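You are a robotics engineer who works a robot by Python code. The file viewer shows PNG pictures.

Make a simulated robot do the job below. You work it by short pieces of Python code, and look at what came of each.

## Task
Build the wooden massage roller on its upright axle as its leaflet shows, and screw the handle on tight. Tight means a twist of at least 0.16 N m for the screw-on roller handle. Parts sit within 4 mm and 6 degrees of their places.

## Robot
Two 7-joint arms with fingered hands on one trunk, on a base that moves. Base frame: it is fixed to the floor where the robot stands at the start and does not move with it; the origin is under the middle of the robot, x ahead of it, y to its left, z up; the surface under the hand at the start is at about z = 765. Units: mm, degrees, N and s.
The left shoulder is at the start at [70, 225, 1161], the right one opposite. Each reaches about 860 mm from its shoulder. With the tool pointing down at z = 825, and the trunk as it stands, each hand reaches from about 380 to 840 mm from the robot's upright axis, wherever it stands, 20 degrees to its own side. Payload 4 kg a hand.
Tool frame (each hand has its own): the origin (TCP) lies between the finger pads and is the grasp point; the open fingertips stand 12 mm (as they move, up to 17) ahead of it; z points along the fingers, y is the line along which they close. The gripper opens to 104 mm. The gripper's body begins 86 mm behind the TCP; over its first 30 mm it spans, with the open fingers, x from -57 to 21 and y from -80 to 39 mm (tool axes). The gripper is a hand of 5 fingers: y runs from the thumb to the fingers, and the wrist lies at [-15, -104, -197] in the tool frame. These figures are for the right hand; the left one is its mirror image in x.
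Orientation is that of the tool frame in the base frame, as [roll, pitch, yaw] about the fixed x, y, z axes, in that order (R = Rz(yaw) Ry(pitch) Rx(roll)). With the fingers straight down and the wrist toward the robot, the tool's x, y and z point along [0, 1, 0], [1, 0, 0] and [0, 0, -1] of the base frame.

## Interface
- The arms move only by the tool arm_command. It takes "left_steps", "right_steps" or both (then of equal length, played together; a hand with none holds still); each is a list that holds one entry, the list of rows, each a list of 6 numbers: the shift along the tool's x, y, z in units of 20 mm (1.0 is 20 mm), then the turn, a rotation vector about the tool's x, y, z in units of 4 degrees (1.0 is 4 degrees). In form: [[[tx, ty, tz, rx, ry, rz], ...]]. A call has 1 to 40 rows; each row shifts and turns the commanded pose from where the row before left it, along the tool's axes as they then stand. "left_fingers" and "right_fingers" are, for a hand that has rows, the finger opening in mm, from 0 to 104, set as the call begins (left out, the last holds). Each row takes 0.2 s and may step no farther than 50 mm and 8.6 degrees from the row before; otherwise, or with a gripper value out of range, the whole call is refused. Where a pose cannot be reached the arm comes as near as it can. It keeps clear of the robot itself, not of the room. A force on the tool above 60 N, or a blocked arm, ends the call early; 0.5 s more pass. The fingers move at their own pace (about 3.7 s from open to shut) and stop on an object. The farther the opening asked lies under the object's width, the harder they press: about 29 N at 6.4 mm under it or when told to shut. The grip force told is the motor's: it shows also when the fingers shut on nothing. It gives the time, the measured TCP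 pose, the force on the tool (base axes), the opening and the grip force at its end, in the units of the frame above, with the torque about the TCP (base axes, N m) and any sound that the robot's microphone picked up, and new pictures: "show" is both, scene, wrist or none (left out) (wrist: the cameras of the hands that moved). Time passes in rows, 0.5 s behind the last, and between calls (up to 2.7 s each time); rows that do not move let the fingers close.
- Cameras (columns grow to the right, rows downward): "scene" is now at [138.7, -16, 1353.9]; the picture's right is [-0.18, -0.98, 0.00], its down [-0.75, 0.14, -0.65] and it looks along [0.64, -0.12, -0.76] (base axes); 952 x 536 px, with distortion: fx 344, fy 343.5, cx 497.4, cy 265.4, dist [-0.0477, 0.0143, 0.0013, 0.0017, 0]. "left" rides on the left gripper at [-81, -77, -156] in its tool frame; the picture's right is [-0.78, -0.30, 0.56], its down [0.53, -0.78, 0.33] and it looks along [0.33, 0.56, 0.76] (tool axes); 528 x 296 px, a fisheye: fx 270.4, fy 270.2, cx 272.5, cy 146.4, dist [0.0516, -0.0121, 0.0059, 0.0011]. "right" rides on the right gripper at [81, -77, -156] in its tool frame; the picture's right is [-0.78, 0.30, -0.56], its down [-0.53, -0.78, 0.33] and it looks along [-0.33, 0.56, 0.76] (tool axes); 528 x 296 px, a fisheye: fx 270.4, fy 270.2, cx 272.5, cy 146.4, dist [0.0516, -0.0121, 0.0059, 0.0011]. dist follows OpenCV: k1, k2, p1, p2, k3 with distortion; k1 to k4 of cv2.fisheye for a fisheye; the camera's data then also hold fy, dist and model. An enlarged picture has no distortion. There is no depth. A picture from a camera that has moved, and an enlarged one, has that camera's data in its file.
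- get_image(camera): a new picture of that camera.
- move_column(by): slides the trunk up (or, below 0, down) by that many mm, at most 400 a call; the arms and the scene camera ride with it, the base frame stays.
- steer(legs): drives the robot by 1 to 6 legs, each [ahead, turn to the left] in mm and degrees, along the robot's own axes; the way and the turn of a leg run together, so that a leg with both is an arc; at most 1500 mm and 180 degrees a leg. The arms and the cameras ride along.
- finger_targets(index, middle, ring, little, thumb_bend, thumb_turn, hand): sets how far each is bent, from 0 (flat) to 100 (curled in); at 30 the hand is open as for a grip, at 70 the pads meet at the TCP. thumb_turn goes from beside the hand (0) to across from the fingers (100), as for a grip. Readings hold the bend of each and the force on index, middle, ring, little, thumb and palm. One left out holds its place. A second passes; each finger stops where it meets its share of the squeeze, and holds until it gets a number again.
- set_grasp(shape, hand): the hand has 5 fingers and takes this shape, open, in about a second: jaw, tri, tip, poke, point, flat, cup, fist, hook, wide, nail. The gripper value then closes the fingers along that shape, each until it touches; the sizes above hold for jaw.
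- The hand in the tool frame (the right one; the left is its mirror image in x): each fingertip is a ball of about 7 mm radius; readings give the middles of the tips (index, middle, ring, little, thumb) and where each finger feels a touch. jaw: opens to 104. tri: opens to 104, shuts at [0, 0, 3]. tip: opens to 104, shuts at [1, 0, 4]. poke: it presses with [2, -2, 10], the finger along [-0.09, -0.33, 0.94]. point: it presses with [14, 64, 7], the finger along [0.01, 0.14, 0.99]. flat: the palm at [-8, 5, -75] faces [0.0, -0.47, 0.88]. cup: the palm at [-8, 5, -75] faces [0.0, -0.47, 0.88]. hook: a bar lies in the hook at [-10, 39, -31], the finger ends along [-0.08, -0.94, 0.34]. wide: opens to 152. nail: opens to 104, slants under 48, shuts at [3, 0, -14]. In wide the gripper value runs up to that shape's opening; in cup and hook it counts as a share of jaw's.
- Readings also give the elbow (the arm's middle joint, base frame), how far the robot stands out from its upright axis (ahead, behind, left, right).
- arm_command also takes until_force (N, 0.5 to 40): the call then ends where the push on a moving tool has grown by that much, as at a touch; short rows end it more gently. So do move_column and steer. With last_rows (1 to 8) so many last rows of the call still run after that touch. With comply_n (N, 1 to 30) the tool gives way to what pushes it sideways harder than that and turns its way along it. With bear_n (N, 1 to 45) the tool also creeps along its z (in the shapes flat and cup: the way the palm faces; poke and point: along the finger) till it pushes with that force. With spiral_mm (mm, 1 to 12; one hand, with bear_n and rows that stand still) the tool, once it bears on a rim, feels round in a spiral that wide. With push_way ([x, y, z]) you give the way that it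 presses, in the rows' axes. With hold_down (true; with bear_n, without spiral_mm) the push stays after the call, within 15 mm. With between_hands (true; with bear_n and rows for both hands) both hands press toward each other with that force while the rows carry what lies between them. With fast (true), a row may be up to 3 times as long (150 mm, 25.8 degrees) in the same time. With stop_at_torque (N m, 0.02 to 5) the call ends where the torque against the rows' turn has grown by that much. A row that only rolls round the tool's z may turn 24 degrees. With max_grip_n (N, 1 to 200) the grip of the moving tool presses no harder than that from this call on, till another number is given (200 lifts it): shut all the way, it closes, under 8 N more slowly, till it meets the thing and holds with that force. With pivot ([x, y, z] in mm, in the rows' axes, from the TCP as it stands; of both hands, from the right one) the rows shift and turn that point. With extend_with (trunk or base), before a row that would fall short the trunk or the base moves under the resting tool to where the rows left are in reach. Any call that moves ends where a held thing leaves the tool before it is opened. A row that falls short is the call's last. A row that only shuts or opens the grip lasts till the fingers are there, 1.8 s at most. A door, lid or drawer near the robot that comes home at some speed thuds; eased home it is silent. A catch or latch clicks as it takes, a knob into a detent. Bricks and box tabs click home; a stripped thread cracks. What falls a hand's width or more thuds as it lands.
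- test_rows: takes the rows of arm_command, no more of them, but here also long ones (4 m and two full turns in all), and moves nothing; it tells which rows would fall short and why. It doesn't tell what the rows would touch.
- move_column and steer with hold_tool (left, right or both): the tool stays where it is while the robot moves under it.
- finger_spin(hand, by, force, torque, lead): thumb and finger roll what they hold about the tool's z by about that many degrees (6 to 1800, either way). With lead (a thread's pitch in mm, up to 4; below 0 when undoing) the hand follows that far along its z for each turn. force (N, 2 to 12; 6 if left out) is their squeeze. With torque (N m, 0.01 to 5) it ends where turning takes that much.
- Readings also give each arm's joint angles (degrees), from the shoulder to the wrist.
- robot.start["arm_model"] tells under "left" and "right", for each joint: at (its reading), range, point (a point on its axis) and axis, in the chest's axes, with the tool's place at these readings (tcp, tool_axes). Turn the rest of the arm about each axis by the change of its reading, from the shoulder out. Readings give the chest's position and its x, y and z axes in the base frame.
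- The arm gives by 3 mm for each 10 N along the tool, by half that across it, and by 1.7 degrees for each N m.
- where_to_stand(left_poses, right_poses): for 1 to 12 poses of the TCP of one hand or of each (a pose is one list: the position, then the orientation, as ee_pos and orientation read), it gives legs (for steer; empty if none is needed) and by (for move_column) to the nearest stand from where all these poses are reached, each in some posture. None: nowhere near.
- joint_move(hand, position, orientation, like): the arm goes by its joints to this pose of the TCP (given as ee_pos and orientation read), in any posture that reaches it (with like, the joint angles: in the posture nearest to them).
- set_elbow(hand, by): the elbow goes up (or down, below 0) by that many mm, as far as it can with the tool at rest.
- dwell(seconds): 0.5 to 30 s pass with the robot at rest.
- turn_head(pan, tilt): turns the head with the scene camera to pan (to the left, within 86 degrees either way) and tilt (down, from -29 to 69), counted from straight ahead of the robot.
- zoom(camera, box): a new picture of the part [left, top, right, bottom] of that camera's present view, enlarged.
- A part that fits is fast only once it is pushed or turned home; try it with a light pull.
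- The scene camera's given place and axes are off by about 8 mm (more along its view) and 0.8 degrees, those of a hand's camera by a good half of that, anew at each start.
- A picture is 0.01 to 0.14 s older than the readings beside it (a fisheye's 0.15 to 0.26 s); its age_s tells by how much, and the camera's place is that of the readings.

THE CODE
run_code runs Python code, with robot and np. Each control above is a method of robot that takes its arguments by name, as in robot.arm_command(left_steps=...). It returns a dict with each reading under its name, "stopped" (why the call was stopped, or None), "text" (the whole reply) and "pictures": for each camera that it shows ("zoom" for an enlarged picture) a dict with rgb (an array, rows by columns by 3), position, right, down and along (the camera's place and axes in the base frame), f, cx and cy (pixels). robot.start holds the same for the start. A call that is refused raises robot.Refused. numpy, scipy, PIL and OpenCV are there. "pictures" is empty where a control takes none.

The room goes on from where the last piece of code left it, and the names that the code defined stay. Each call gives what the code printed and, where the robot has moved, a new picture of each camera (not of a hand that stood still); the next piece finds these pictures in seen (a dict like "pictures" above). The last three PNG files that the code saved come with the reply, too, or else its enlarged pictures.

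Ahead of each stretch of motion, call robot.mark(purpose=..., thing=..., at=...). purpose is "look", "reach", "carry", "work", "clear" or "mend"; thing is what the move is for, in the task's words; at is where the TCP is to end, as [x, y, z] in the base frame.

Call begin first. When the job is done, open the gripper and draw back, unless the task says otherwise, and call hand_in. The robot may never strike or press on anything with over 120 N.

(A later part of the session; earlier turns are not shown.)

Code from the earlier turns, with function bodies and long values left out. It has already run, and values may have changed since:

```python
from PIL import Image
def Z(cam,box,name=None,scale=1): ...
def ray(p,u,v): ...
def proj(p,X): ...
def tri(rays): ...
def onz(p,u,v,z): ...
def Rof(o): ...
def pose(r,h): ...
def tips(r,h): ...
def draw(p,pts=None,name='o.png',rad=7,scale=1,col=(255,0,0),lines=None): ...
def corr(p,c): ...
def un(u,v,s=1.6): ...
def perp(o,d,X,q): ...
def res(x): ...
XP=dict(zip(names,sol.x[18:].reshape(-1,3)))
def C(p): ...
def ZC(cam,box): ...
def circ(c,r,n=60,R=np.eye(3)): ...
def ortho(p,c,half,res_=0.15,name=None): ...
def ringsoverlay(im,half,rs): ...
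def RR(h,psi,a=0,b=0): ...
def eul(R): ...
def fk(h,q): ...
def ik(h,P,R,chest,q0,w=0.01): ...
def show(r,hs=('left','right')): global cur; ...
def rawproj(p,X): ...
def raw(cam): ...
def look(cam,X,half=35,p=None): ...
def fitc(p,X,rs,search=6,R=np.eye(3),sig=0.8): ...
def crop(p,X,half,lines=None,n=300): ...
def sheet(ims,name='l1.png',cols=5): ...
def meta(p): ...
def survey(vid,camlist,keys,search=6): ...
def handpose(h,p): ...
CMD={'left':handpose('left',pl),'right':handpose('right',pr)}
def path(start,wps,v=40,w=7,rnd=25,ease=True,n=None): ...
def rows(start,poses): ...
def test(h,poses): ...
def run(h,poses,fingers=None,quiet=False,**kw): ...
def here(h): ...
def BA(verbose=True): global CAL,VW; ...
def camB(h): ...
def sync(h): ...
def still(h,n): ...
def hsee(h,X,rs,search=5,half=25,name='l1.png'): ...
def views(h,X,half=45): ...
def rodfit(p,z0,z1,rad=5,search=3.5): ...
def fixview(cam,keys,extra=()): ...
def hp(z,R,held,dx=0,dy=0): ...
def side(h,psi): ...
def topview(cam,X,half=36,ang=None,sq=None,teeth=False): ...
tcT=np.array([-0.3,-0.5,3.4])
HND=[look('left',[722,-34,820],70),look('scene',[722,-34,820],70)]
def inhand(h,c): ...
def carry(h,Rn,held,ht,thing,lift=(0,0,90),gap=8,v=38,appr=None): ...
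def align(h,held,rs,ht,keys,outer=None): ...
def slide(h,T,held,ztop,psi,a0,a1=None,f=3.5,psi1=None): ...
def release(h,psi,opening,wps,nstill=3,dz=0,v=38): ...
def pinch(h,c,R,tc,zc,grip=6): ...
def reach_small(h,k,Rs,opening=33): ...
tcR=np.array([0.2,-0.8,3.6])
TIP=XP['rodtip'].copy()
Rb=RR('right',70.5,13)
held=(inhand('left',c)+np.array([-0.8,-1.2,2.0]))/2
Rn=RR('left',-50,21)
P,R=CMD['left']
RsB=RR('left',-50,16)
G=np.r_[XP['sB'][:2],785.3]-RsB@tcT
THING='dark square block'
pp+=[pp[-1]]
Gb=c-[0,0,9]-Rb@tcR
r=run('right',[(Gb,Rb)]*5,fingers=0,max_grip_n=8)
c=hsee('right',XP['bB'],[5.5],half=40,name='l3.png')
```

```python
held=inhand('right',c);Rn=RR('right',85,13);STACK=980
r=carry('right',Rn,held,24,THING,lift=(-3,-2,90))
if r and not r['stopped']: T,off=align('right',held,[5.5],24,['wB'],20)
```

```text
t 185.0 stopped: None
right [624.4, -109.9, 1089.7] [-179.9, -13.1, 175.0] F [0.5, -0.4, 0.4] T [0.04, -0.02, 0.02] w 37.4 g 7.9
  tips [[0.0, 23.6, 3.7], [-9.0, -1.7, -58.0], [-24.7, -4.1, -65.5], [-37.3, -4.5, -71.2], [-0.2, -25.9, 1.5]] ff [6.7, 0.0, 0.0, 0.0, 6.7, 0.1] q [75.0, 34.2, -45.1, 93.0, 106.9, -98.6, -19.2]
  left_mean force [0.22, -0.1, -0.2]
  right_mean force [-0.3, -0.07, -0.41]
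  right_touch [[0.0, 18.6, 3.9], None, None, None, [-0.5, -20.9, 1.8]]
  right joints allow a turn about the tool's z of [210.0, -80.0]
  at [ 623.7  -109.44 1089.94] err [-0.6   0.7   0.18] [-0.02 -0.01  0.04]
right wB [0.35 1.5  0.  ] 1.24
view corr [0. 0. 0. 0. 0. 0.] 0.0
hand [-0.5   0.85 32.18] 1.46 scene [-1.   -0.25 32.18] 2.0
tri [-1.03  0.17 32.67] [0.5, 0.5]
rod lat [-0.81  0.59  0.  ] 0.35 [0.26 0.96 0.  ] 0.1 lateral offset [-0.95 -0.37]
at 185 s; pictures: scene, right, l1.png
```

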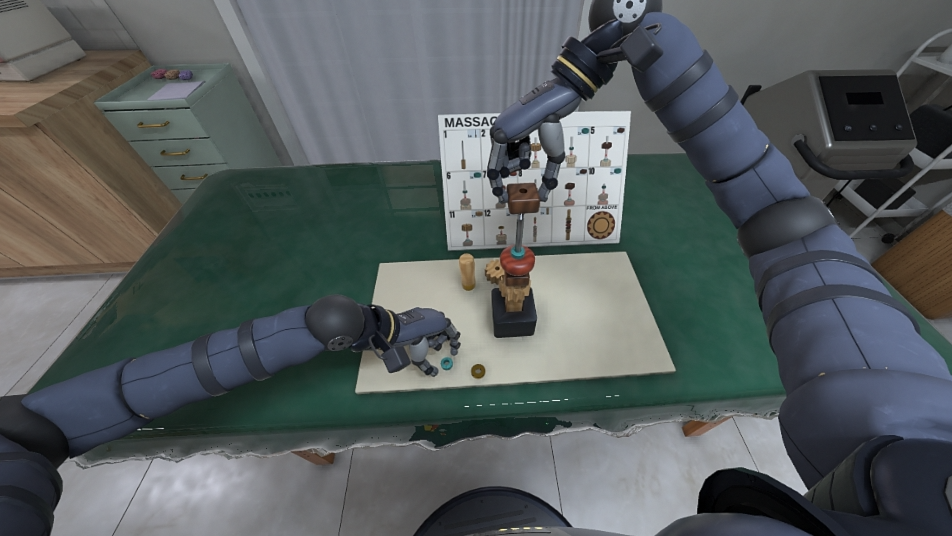

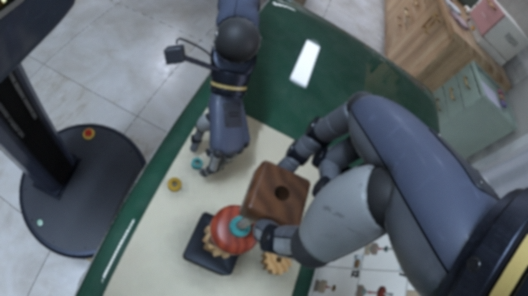

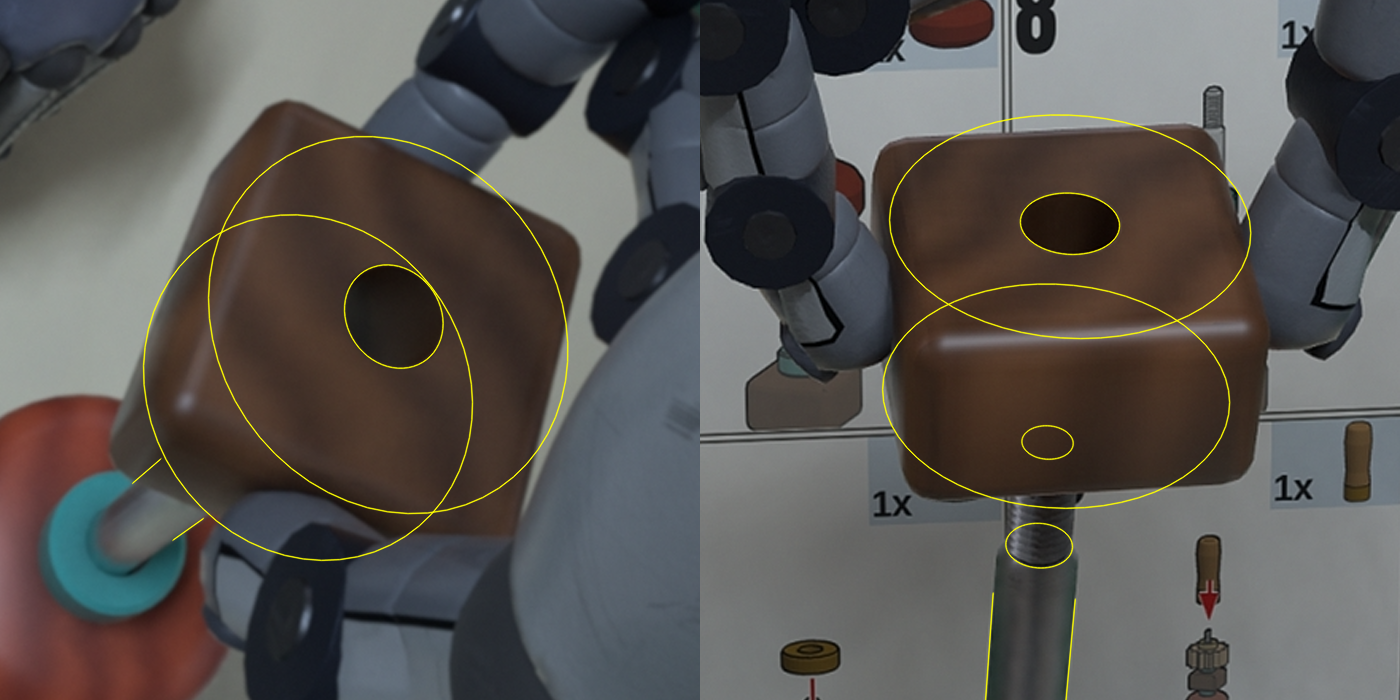

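```python
r=slide('right',TIP+[-0.95,-0.3,32.5],held,1003.7,85,13)
views('right',np.r_[TIP[:2],1020],65)
```

```text
t 189.5 stopped: None
right [625.3, -111.0, 998.0] [-180.0, -13.1, 175.2] F [0.9, -0.1, 1.2] T [0.0, 0.01, 0.01] w 37.4 g 7.8
  tips [[0.0, 23.6, 3.7], [-9.0, -1.7, -58.0], [-24.7, -4.1, -65.5], [-37.3, -4.5, -71.2], [-0.2, -25.9, 1.5]] ff [6.9, 0.0, 0.0, 0.0, 7.0, 0.0] q [64.0, 36.7, -47.1, 96.6, 101.0, -92.0, -25.5]
  right_touch [[-0.4, 19.7, 2.7], None, None, None, [-0.1, -21.1, 2.7]]
  right joints allow a turn about the tool's z of [220.0, -130.0]
  at [ 625.26 -110.62  996.73] err [ 0.96 -0.49 -0.6 ] [-0.04  0.08  0.24]
part top now [ 625.74 -110.6  1003.1 ]
at 189 s; pictures: scene, right, l2.png
```

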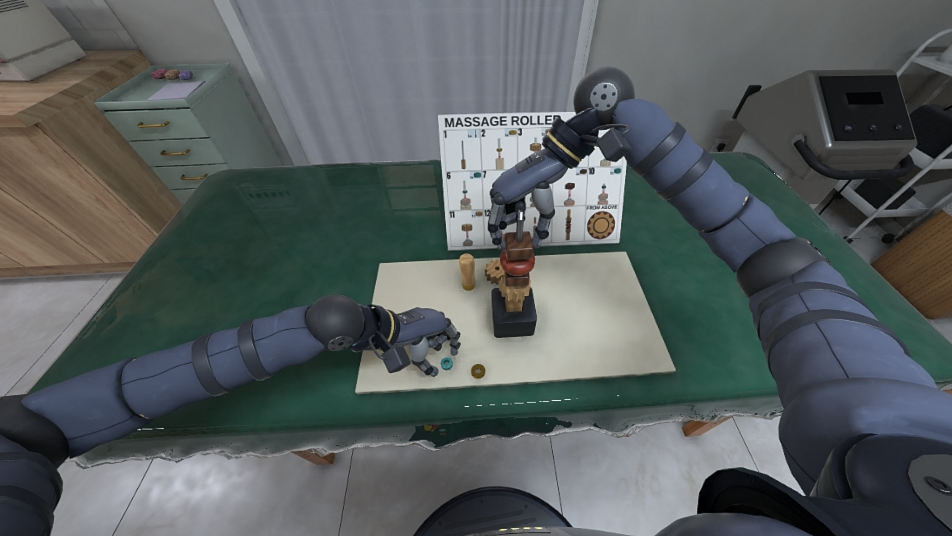

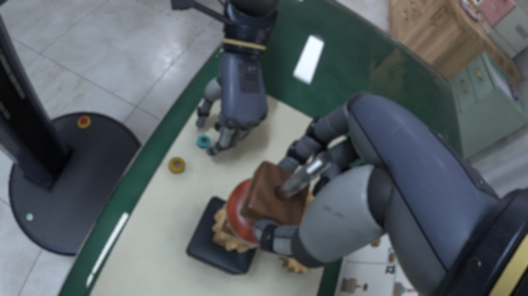

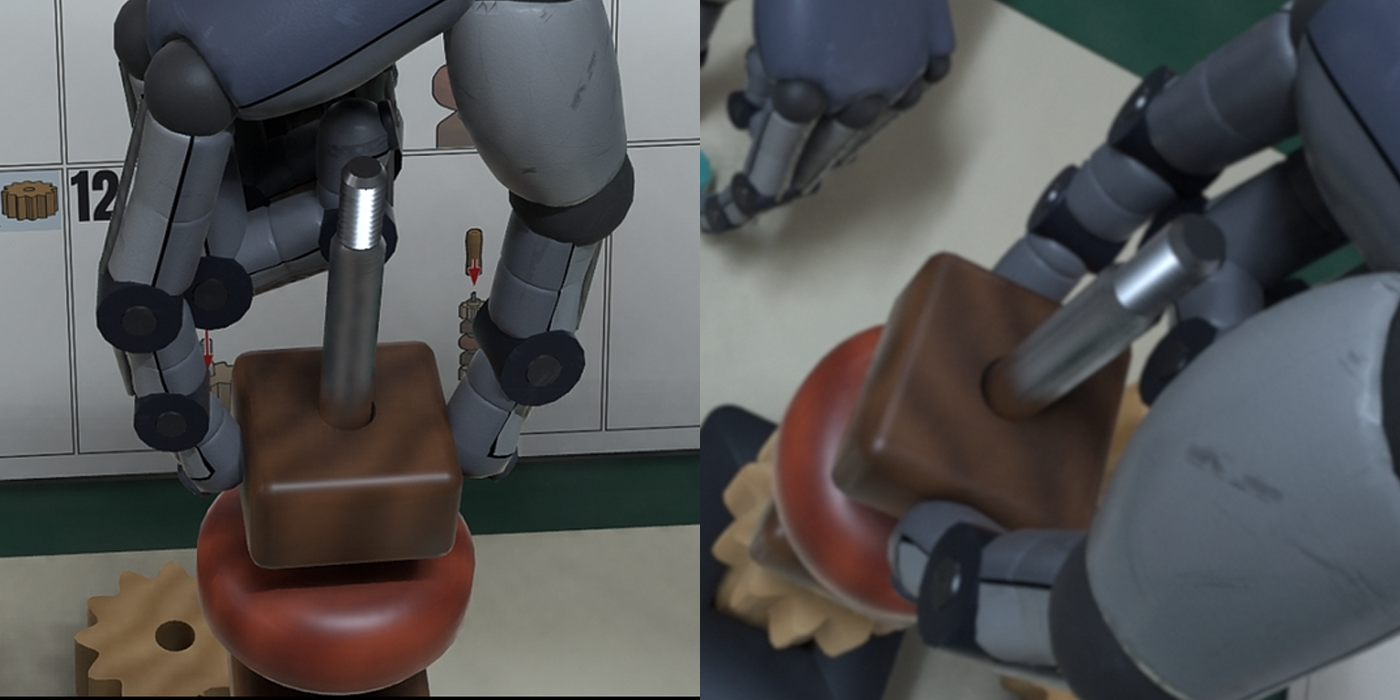

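```python
sync('right');P,R=CMD['right']
Rg2=RR('right',67,15)
Gg=XP['gB']-[0,0,9.5]-Rg2@tcR
r=release('right',85,66,[(P+side('right',85)*60+[0,0,10],R),(Gg+[-4,-3,160],Rg2),(Gg+[0,0,90],Rg2)],nstill=3,dz=0)
THING='ribbed roller';robot.mark(purpose='reach',thing=THING,at=list(Gg));sync('right')
pp=path(CMD['right'],[(Gg+[0,0,24],Rg2)],v=24);pp+=[pp[-1]]*2
r=run('right',pp)
c=hsee('right',XP['gB'],[5.5],half=40,name='l3.png')
views('right',XP['gB']+[0,30,30],80)
sheet([topview('right',c,40,-8,teeth=True),topview('scene',np.r_[TIP[:2],1004],36,-5,20),crop(look('scene',np.r_[TIP[:2],990],80),np.r_[TIP[:2],990],80,None,400)])
```

```text
t 193.2 stopped: None
right [744.2, -99.1, 884.8] [-179.8, -14.7, 157.1] F [-0.1, 0.2, 0.0] T [0.0, 0.01, 0.01] w 64.6 g 0.1
  tips [[0.0, 39.8, 4.0], [-8.6, -4.0, -46.5], [-24.9, -6.5, -55.7], [-37.3, -8.3, -61.9], [-0.1, -41.3, 3.4]] ff [0.0, 0.0, 0.0, 0.0, 0.0, 0.0] q [60.9, 26.7, -51.6, 69.1, 88.9, -78.3, -32.1]
  right joints allow a turn about the tool's z of [180.0, -50.0]
  at [ 743.64 -100.26  884.11] err [-0.28 -1.32 -0.6 ] [-0.31 -0.25  0.15]
t 194.7 stopped: None
right [743.0, -97.2, 818.0] [-179.8, -14.7, 157.1] F [-0.4, 0.3, -0.4] T [-0.01, 0.0, -0.03] w 64.6 g 0.0
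  tips [[0.0, 39.8, 4.0], [-8.6, -4.0, -46.5], [-24.9, -6.5, -55.7], [-37.3, -8.3, -61.9], [-0.1, -41.3, 3.4]] ff [0.0, 0.1, 0.0, 0.0, 0.0, 0.1] q [56.5, 25.1, -53.6, 64.1, 88.2, -73.0, -38.3]
  left_mean force [0.17, -0.4, 0.04]
  right_mean force [-0.3, 0.11, -0.23]
  right joints allow a turn about the tool's z of [170.0, -40.0]
  at [743.4  -96.62 820.15] err [-0.53  2.32  1.44] [-0.25 -0.32  0.09]
seen [743.33 -97.99 800.79] 2.21 in tool [-5.34 -1.25 18.63]
at 195 s; pictures: scene, right, l3.png, l2.png, l1.png
```

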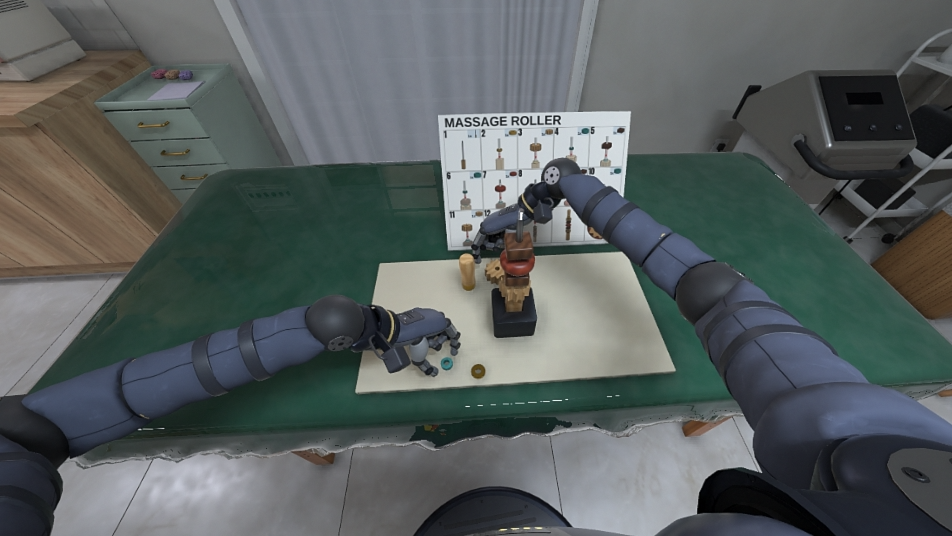

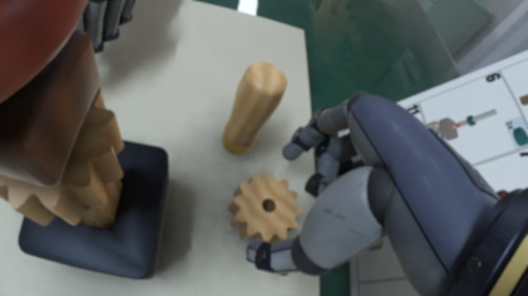

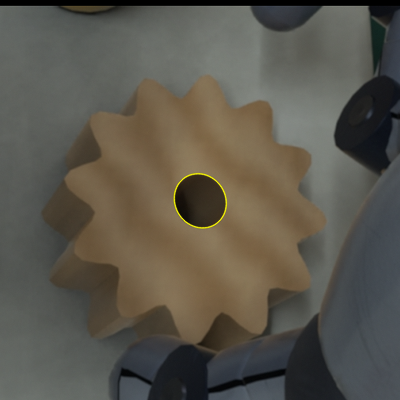

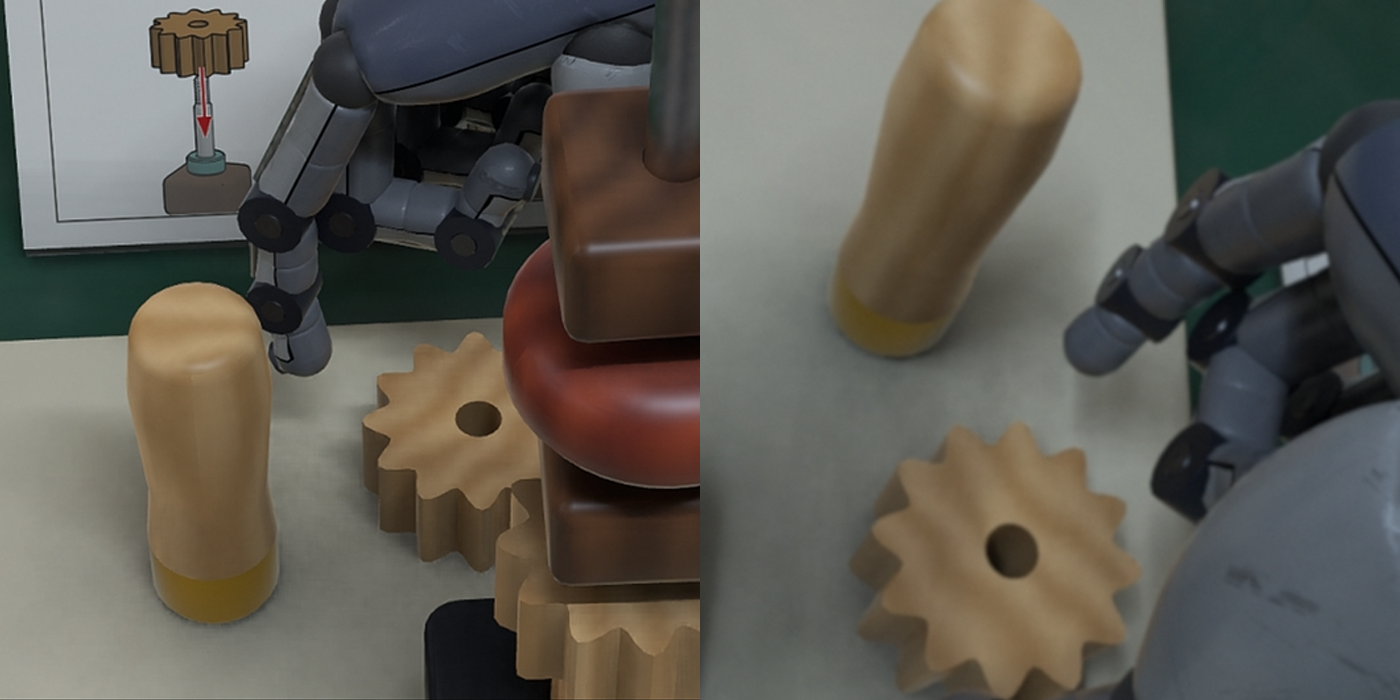

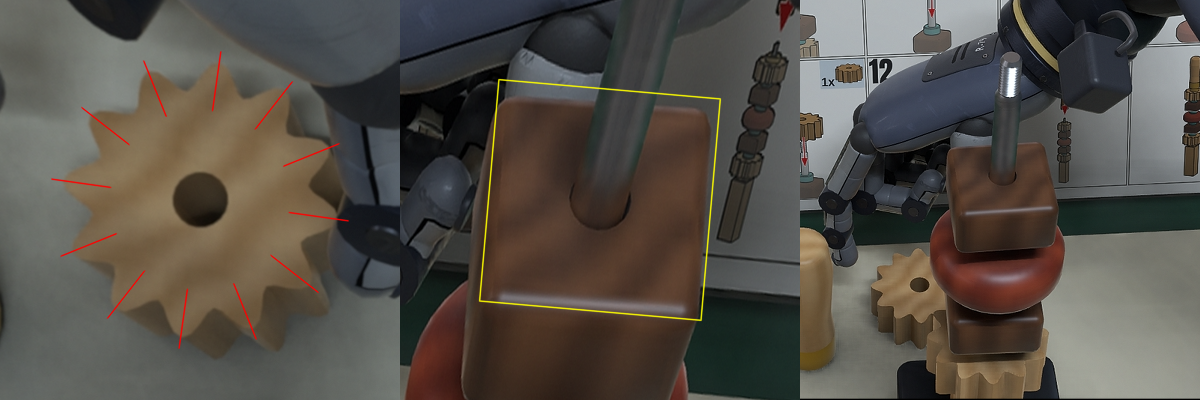

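```python
HND.append(look('right',[724,-33,822],70));HNDc=c-XP['gB']
Gg=c-[0,0,9.5]-Rg2@tcR
pp=path(CMD['right'],[(Gg,Rg2)],v=14)
r=run('right',pp)
THING='teal spacer'
robot.mark(purpose='reach',thing=THING,at=list(XP['sB']+[1,1,2]))
c=hsee('left',XP['sB'],[5.5],half=30,name='l3.png')
r=pinch('left',c,RsB,np.array([-0.2,-1.0,3.6]),785.0)
c=hsee('left',XP['sB'],[5.5],half=30,name='l3.png')
if r['left_grasp_force']>2.5 and 13.5<r['left_width']<22:
    held=(inhand('left',c)+np.array([-0.6,-1.2,2.0]))/2;Rn=RR('left',-50,16);STACK=1004
    r=carry('left',Rn,held,10,THING,lift=(2,-4,70))
    if r and not r['stopped']: T,off=align('left',held,[5.5],10,[],11)
```

```text
t 196.0 stopped: None
right [743.4, -99.7, 794.3] [-179.8, -14.7, 157.1] F [-0.1, 0.8, -0.5] T [0.02, -0.03, -0.01] w 64.6 g 0.0
  tips [[0.0, 39.8, 4.0], [-8.6, -4.0, -46.5], [-24.9, -6.5, -55.7], [-37.3, -8.3, -61.9], [-0.1, -41.3, 3.4]] ff [0.0, 0.1, 0.0, 0.0, 0.0, 0.1] q [54.9, 23.9, -53.6, 60.8, 87.8, -71.4, -41.5]
  right joints allow a turn about the tool's z of [170.0, -30.0]
  at [743.47 -98.12 792.87] err [-1.2  -0.42 -1.84] [-0.23 -0.23  0.06]
seen [550.42  26.26 786.8 ] 1.78 in tool [-0.26  2.8  10.  ]
t 197.6 stopped: stopped in row 6 (left hand): the force on the tool changed by as much as was asked; the commanded pose now lies on the row's line, as far along as the tool got
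left [552.7, 24.6, 789.0] [-179.8, 16.1, 40.5] F [-0.9, 0.3, 1.2] T [0.03, 0.01, 0.01] w 35.2 g 0.0
  tips [[0.2, 23.4, 3.8], [9.6, -4.4, -47.4], [25.1, -6.9, -55.9], [35.7, -8.3, -62.0], [-0.4, -25.6, 3.2]] ff [0.0, 0.0, 0.0, 0.0, 1.0, 0.0] q [53.4, 43.2, -82.2, 115.7, 56.7, -45.8, 28.6]
  left_touch [None, None, None, None, [6.0, -26.8, 11.4]]
  left joints allow a turn about the tool's z of [190.0, -140.0]
  stopped in row 6 (left hand) the force on the tool changed by as much as was asked; the commanded pose now lies on the row's line, as far along as the tool got
  at [550.77  25.3  789.47] err [-1.2  -0.95  4.62] [-0.09  0.13  0.42]
t 200.1 stopped: None
left [553.1, 24.9, 788.8] [-179.8, 16.1, 40.5] F [0.5, 0.6, 2.5] T [0.03, 0.06, -0.03] w 17.3 g 5.9
  tips [[0.5, 15.2, 3.7], [8.2, -2.6, -56.9], [25.4, -5.6, -65.2], [37.5, -6.2, -70.0], [-1.6, -17.1, 2.8]] ff [5.9, 0.0, 0.0, 0.0, 8.8, 0.0] q [53.4, 43.2, -82.2, 115.6, 56.7, -45.8, 28.5]
  left_mean force [-0.29, 0.29, 2.31]
  left_touch [[-0.3, 10.7, 4.3], None, None, None, [0.6, -13.7, 5.9]]
  right_mean force [-0.2, -0.31, -0.06]
  left joints allow a turn about the tool's z of [190.0, -140.0]
  at [551.17  25.45 789.3 ] err [-0.57  0.49  0.07] [-0.07  0.1   0.41]
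seen [550.92  24.71 786.8 ] 1.65 in tool [0.05 0.4  2.59]
t 203.8 stopped: None
left [626.4, -109.0, 1081.6] [-179.7, 16.1, 40.4] F [0.7, -0.4, 0.3] T [-0.01, 0.0, 0.01] w 16.9 g 2.7
  tips [[-1.1, 15.7, 4.0], [9.0, -3.3, -54.7], [24.3, -5.9, -61.4], [36.3, -6.9, -67.2], [0.5, -17.2, 2.8]] ff [3.0, 0.1, 0.0, 0.0, 3.0, 0.1] q [88.5, 15.5, -68.6, 95.5, 84.0, -71.9, 35.5]
  left_mean force [0.43, -0.23, 0.03]
  left_touch [[0.3, 11.7, 3.6], None, None, None, [0.6, -11.6, 4.1]]
  right_mean force [0.35, 0.14, -0.12]
  left joints allow a turn about the tool's z of [110.0, -130.0]
  at [ 627.91 -110.6  1081.84] err [ 2.2  -0.75 -2.42] [-0.15  0.18  0.41]
hand [ 3.29 -1.11 15.59] 1.51 scene [ 2.04  0.44 15.59] 1.78
tri [ 4.05 -0.78 13.98] [0.7, 0.7]
rod lat [0.45 0.89 0.  ] -0.8 [0.26 0.96 0.  ] 0.25 lateral offset [ 3.06 -0.1 ]
at 204 s; pictures: scene, right, left, l3.png, l1.png
```

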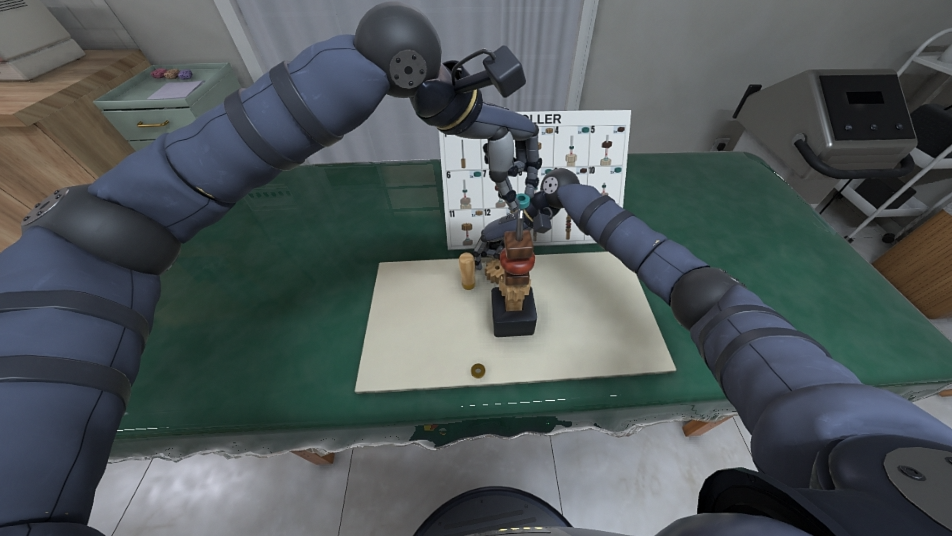

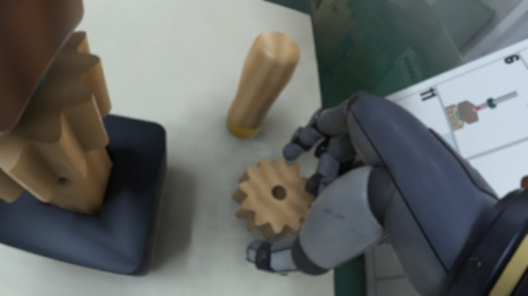

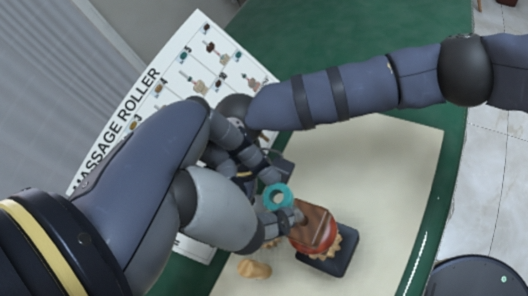

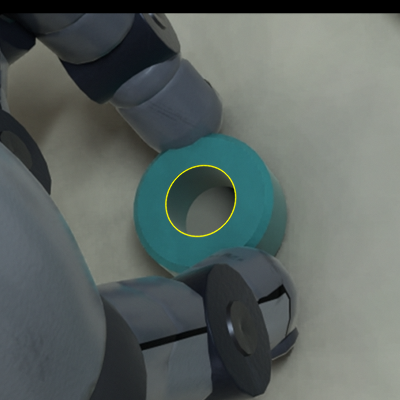

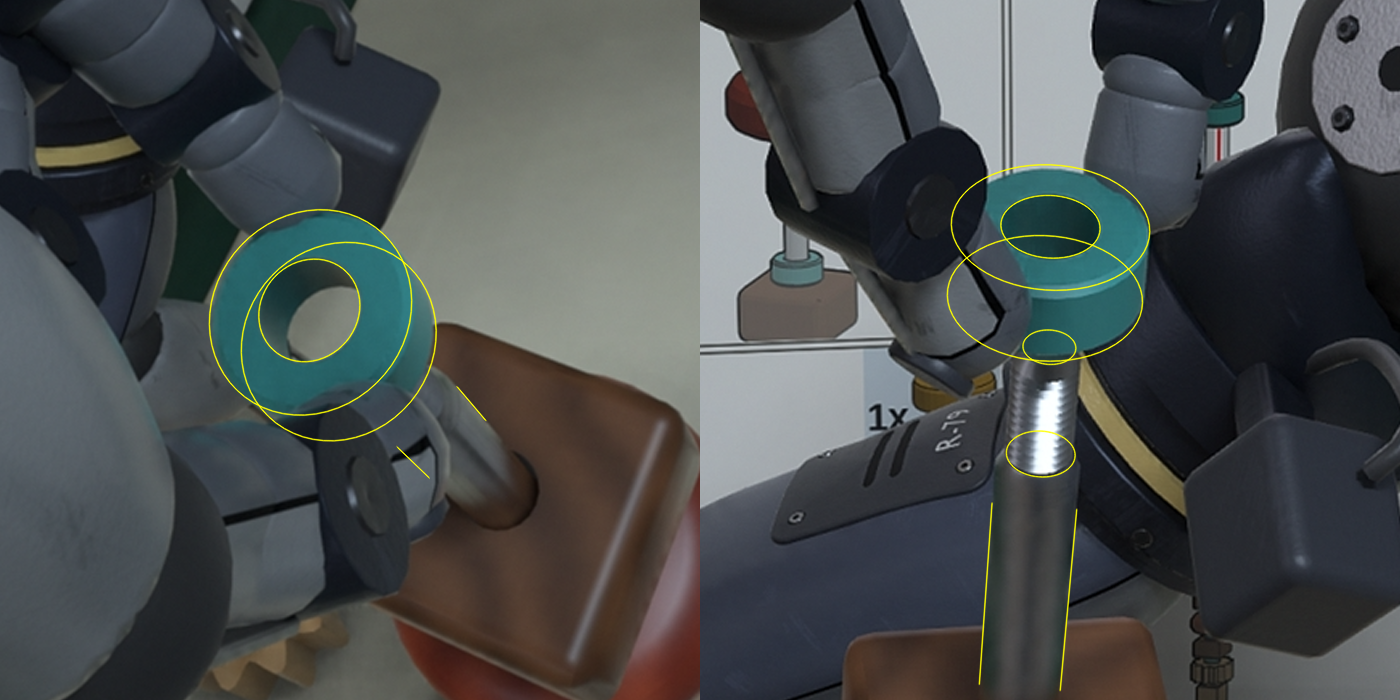

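```python
def align2(h,held,zs,rs=(5.5,),ztop=None):
    P,R=here(h);X=P+R@held
    ph=look(h,X-[0,0,25],48);ch,uvh,s=fitc(ph,X,list(rs),4)
    ps=look('scene',X-[0,0,35],55);cs,uvs,s2=fitc(ps,X,list(rs),5)
    B=np.r_[TIP[:2],zs];bh,_,s3=fitc(ph,B,[5.5],3);bs,_,s4=fitc(ps,B,[5.5],3)
    oh,dh=ray(C(ph),*uvh);os_,ds=ray(C(ps),*uvs)
    T,e=tri([(oh-(bh-B),dh),(os_-(bs-B),ds)])
    print('ref hand',bh-B,s3,'ref scene',bs-B,s4,'\nrel',T-TIP,e)
    nh,lh,Lh=rodfit(ph,zs+4,ztop or zs+20);print(nh,lh,'hand lateral',(ch-TIP)@nh-lh)
    sheet([crop(ph,B+[0,0,10],20,[circ(bh,5.5)]+Lh,500),crop(ps,B+[0,0,10],20,[circ(bs,5.5)],500),crop(ps,TIP-[0,0,10],14,[circ(TIP,3),circ(TIP-[0,0,16],4)],500)])
align2('left',held,1004)
```

```text
ref hand [ 0.3  -1.45  0.  ] 1.118841183541786 ref scene [-0.05  0.    0.  ] 1.0121146521954971 
rel [ 3.48  0.06 14.45] [0.0, 0.0]
[0.45 0.89 0.  ] -0.8500000000000094 hand lateral 1.343556031771804
at 204 s; pictures: l1.png
```

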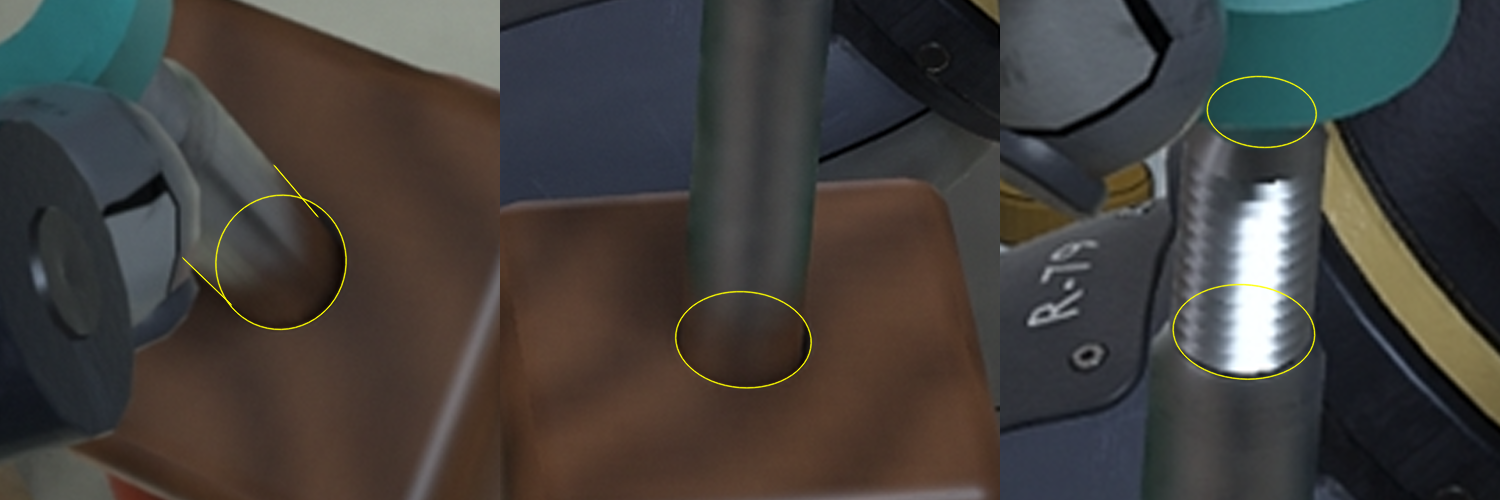

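```python
r=slide('left',TIP+[3.3,-0.1,14.6],held,1014.7,-50,16,f=3)
views('left',np.r_[TIP[:2],1020],50)
```

```text
t 207.4 stopped: None
left [623.4, -111.0, 1018.7] [-179.8, 16.0, 40.5] F [-0.3, -0.3, -0.6] T [0.0, -0.04, 0.0] w 16.5 g 3.8
  tips [[0.4, 15.8, 3.5], [9.0, -3.3, -54.7], [24.6, -5.8, -61.4], [35.9, -7.1, -65.7], [-1.3, -17.5, 3.2]] ff [2.7, 0.0, 0.0, 0.0, 2.6, 0.0] q [82.4, 17.4, -72.9, 99.5, 77.8, -66.5, 36.6]
  left_touch [[0.5, 11.6, 4.0], None, None, None, [-1.6, -11.4, 4.3]]
  left joints allow a turn about the tool's z of [120.0, -140.0]
  at [ 622.81 -110.07 1017.89] err [-2.9  -0.22  1.06] [-0.12  0.05  0.43]
part top now [ 621.87 -110.36 1015.76]
at 207 s; pictures: scene, left, l2.png
```

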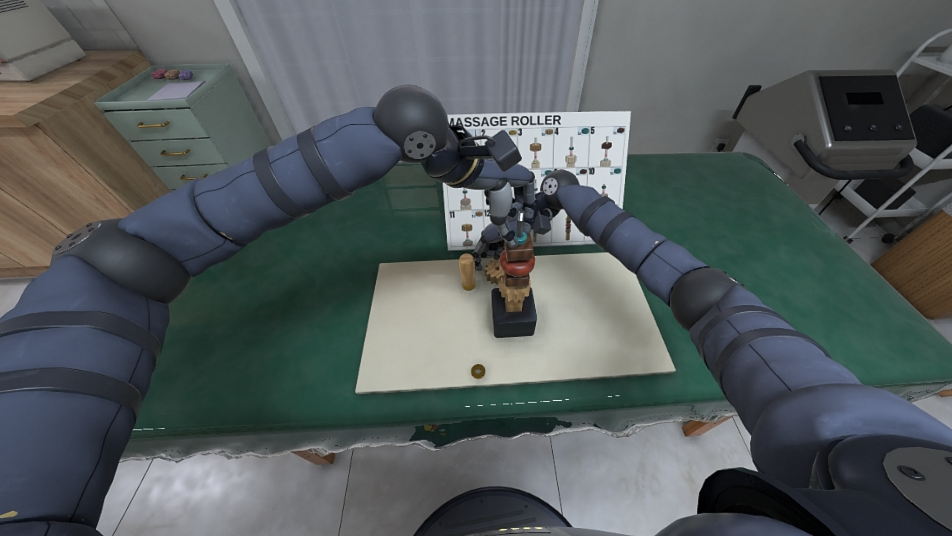

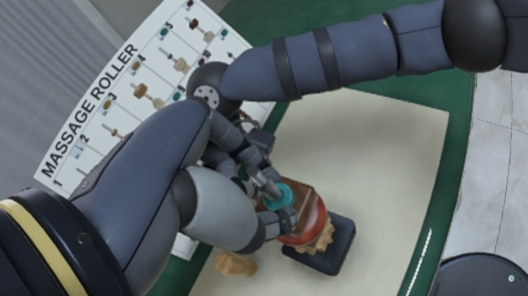

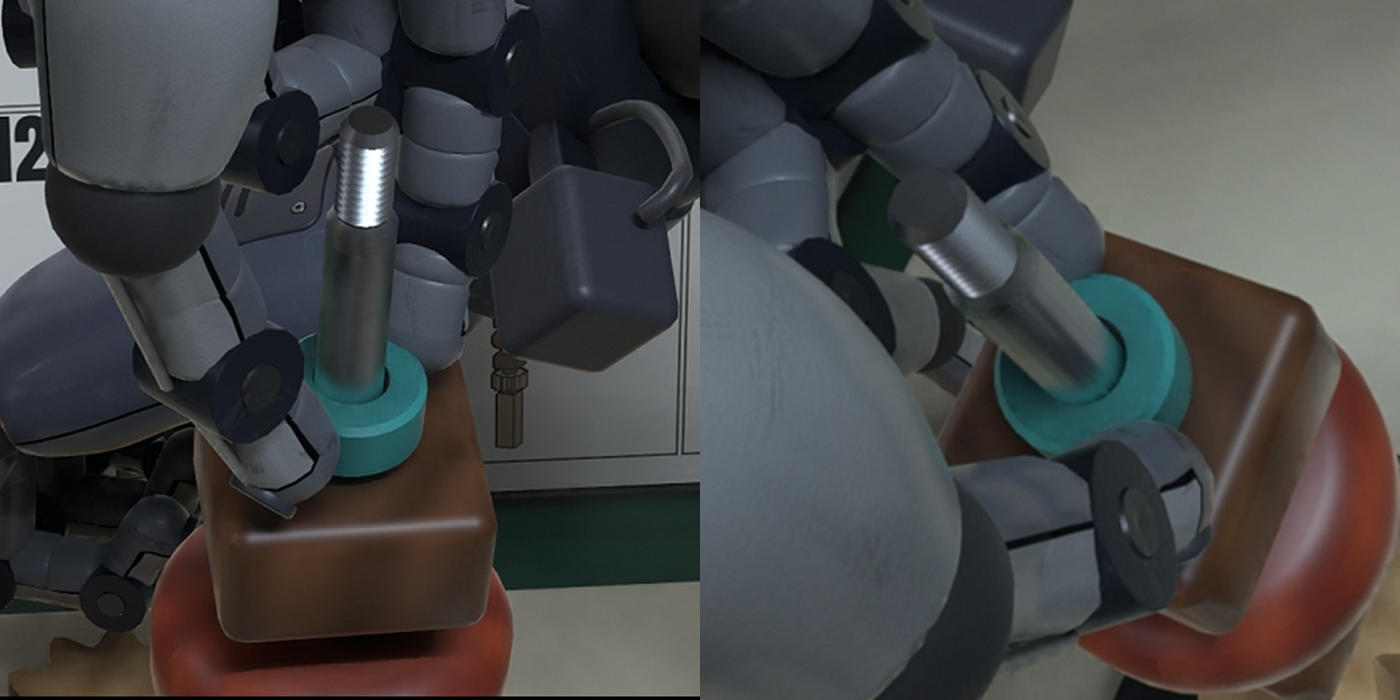

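```python
sync('left');P,R=CMD['left'];Rw=RR('left',-50,6);tcN=np.array([-2.4,-0.5,-14.6])
G=np.r_[XP['wB'][:2],784.8]-Rw@tcN
r=release('left',-50,40,[(P+side('left',-50)*34+[0,0,20],R),(np.array([610,-25,1020.]),R),(G+[8,6,150],Rw),(G+[0,0,105],Rw)],nstill=2,dz=0,v=42)
THING='brass washer';robot.mark(purpose='reach',thing=THING,at=list(G))
r=robot.set_grasp(shape='nail',hand='left');show(r,'left');sync('left')
pp=path(CMD['left'],[(G+[0,0,26],Rw)],n=9)
r=run('left',pp,fingers=36)
THING='ribbed roller';robot.mark(purpose='reach',thing=THING,at=list(Gg))
c=hsee('right',XP['gB'],[5.5],half=40,name='l3.png')
Gg=c-[0,0,9.5]-Rg2@tcR;print(Gg-CMD['right'][0])
r=run('right',[(Gg,Rg2)]*6,fingers=0,max_grip_n=8)
c=hsee('right',XP['gB'],[5.5],half=40,name='l3.png')
sheet([topview('right',c,40,-8,teeth=True),topview('scene',np.r_[TIP[:2],1004],36,-5,20),crop(look('scene',np.r_[TIP[:2],1000],60),np.r_[TIP[:2],1000],60,None,400)])
```

```text
t 211.1 stopped: None
left [526.9, -30.0, 873.8] [-179.8, 6.3, 40.3] F [-0.4, 1.3, 0.1] T [0.02, 0.01, 0.01] w 38.1 g 0.0
  tips [[0.5, 28.1, 4.6], [8.8, -3.4, -48.6], [23.8, -7.5, -54.9], [35.9, -8.1, -62.3], [0.6, -28.4, 3.5]] ff [0.0, 0.0, 0.0, 0.0, 0.1, 0.0] q [66.0, 32.0, -84.8, 127.2, 46.6, -65.8, 49.3]
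  left joints allow a turn about the tool's z of [210.0, -120.0]
  at [526.29 -29.63 871.38] err [-0.9  -2.18 -3.65] [-0.09  0.43  0.31]
t 212.0 stopped: None
left [527.3, -29.7, 874.1] [-179.8, 6.3, 40.3] F [0.3, 0.5, 0.1] T [-0.01, -0.02, 0.0] w 97.6 g 0.1
  tips [[-0.3, 58.6, 1.3], [9.2, -4.1, -46.9], [23.8, -7.5, -54.9], [35.9, -8.1, -62.3], [-0.1, -59.0, 2.5]] ff [0.0, 0.1, 0.0, 0.1, 0.1, 0.0] q [66.0, 32.1, -84.8, 127.2, 46.7, -65.8, 49.3]
t 214.8 stopped: None
left [527.4, -26.2, 799.3] [-179.8, 6.3, 40.3] F [0.2, 0.4, -0.5] T [0.0, -0.02, 0.0] w 36.2 g 0.1
  tips [[-1.8, 24.8, -13.6], [9.2, -4.1, -46.9], [24.8, -7.4, -55.2], [35.9, -8.1, -62.3], [-2.9, -26.4, -14.6]] ff [0.0, 0.1, 0.0, 0.0, 0.0, 0.0] q [58.3, 32.7, -90.1, 121.4, 36.8, -58.1, 47.7]
  left joints allow a turn about the tool's z of [210.0, -70.0]
  at [525.5 -25.7 799.3] err [-1.69  1.76  3.27] [-0.05  0.35  0.27]
seen [741.88 -98.54 800.79] 2.0 in tool [ 3.44 -1.14 -7.08]
[-0.5  -0.14  1.65]
t 216.5 stopped: None
right [744.9, -98.4, 794.1] [-179.8, -14.7, 157.1] F [0.7, -0.3, 0.4] T [0.02, 0.03, 0.02] w 47.9 g 7.7
  tips [[-0.7, 30.3, 3.7], [-8.2, -3.9, -53.8], [-25.0, -6.9, -61.4], [-36.2, -8.0, -66.7], [-0.9, -33.7, 3.6]] ff [7.7, 0.0, 0.1, 0.0, 7.6, 0.0] q [54.8, 24.0, -53.6, 61.2, 87.7, -71.4, -41.2]
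  left_mean force [0.34, 0.21, 0.08]
  right_mean force [-0.2, 0.1, 0.1]
  right_touch [[-1.0, 24.9, 3.1], None, None, None, [0.2, -27.5, 2.8]]
  right joints allow a turn about the tool's z of [170.0, -30.0]
  at [744.33 -99.   793.78] err [ 1.1  -0.76 -0.93] [-0.34 -0.33 -0.  ]
seen [743.18 -99.24 800.79] 2.0 in tool [ 2.7  -0.69 -6.54]
at 216 s; pictures: scene, right, left, l3.png, l1.png
```

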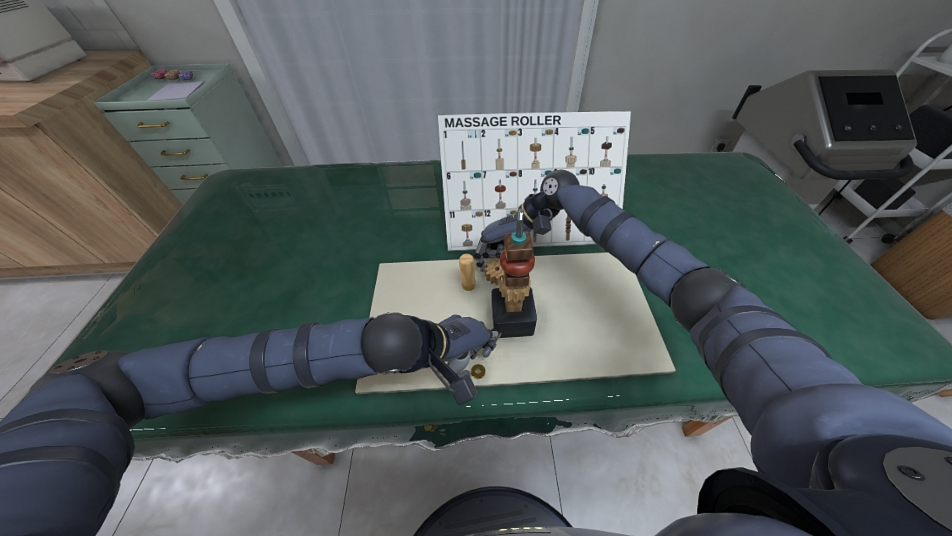

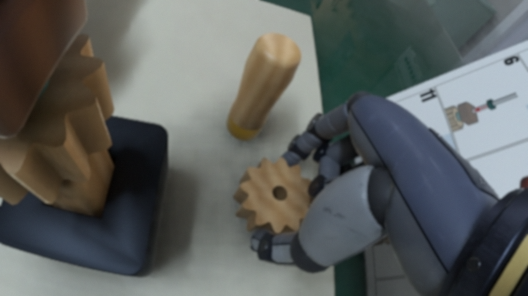

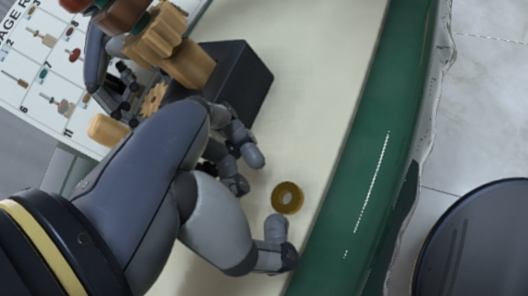

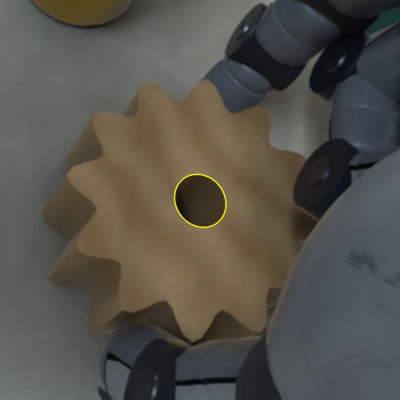

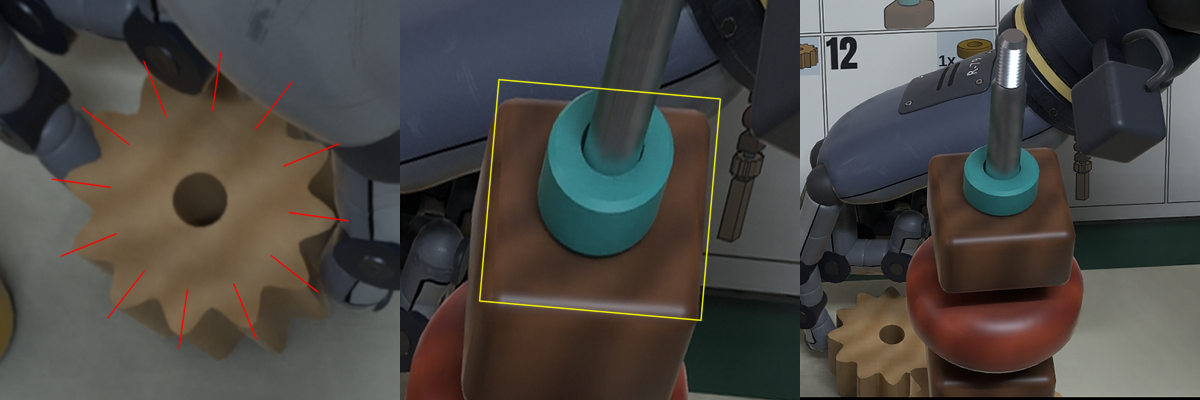

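```python
held=inhand('right',c);Rn=RR('right',69.5,15);STACK=1004
r=carry('right',Rn,held,24,THING,lift=(2,-2,130))
if r and not r['stopped']:
    T,off=align('right',held,[5.5],24,[],27);Image.open('l1.png').save('l2.png')
    align2('right',held,1014)
```

```text
t 220.0 stopped: None
right [625.1, -109.1, 1091.5] [-179.8, -14.8, 159.4] F [0.1, 0.4, -0.6] T [0.01, -0.04, 0.01] w 47.6 g 8.0
  tips [[-0.7, 30.3, 3.7], [-9.4, -1.6, -58.9], [-25.0, -3.8, -66.1], [-36.4, -5.5, -71.3], [-0.9, -33.7, 3.6]] ff [8.0, 0.0, 0.1, 0.0, 7.9, 0.0] q [72.9, 37.5, -43.1, 99.3, 101.6, -93.3, -3.9]
  left_mean force [0.14, -0.36, 0.18]
  right_mean force [-0.3, 0.37, -0.64]
  right_touch [[-0.9, 25.3, 3.8], None, None, None, [-0.5, -27.9, 3.4]]
  right joints allow a turn about the tool's z of [200.0, -90.0]
  at [ 623.76 -108.7  1091.1 ] err [-2.11  1.09  1.98] [-0.15 -0.2  -0.05]
hand [-2.24  0.61 33.98] 1.98 scene [-2.89  1.46 33.98] 2.17
tri [-1.77  1.06 33.  ] [0.1, 0.1]
rod lat [-0.66  0.75  0.  ] -3.5 [0.26 0.96 0.  ] 0.25 lateral offset [-5.93  2.03]
ref hand [-0.4 -1.   0. ] 0.6615721987839938 ref scene [0.05 0.55 0.  ] 1.036093150633676 
rel [-2.23  1.25 33.88] [0.5, 0.5]
[-0.66  0.75  0.  ] -3.5 hand lateral 5.500831458926053
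at 220 s; pictures: scene, right, l2.png, l1.png
```

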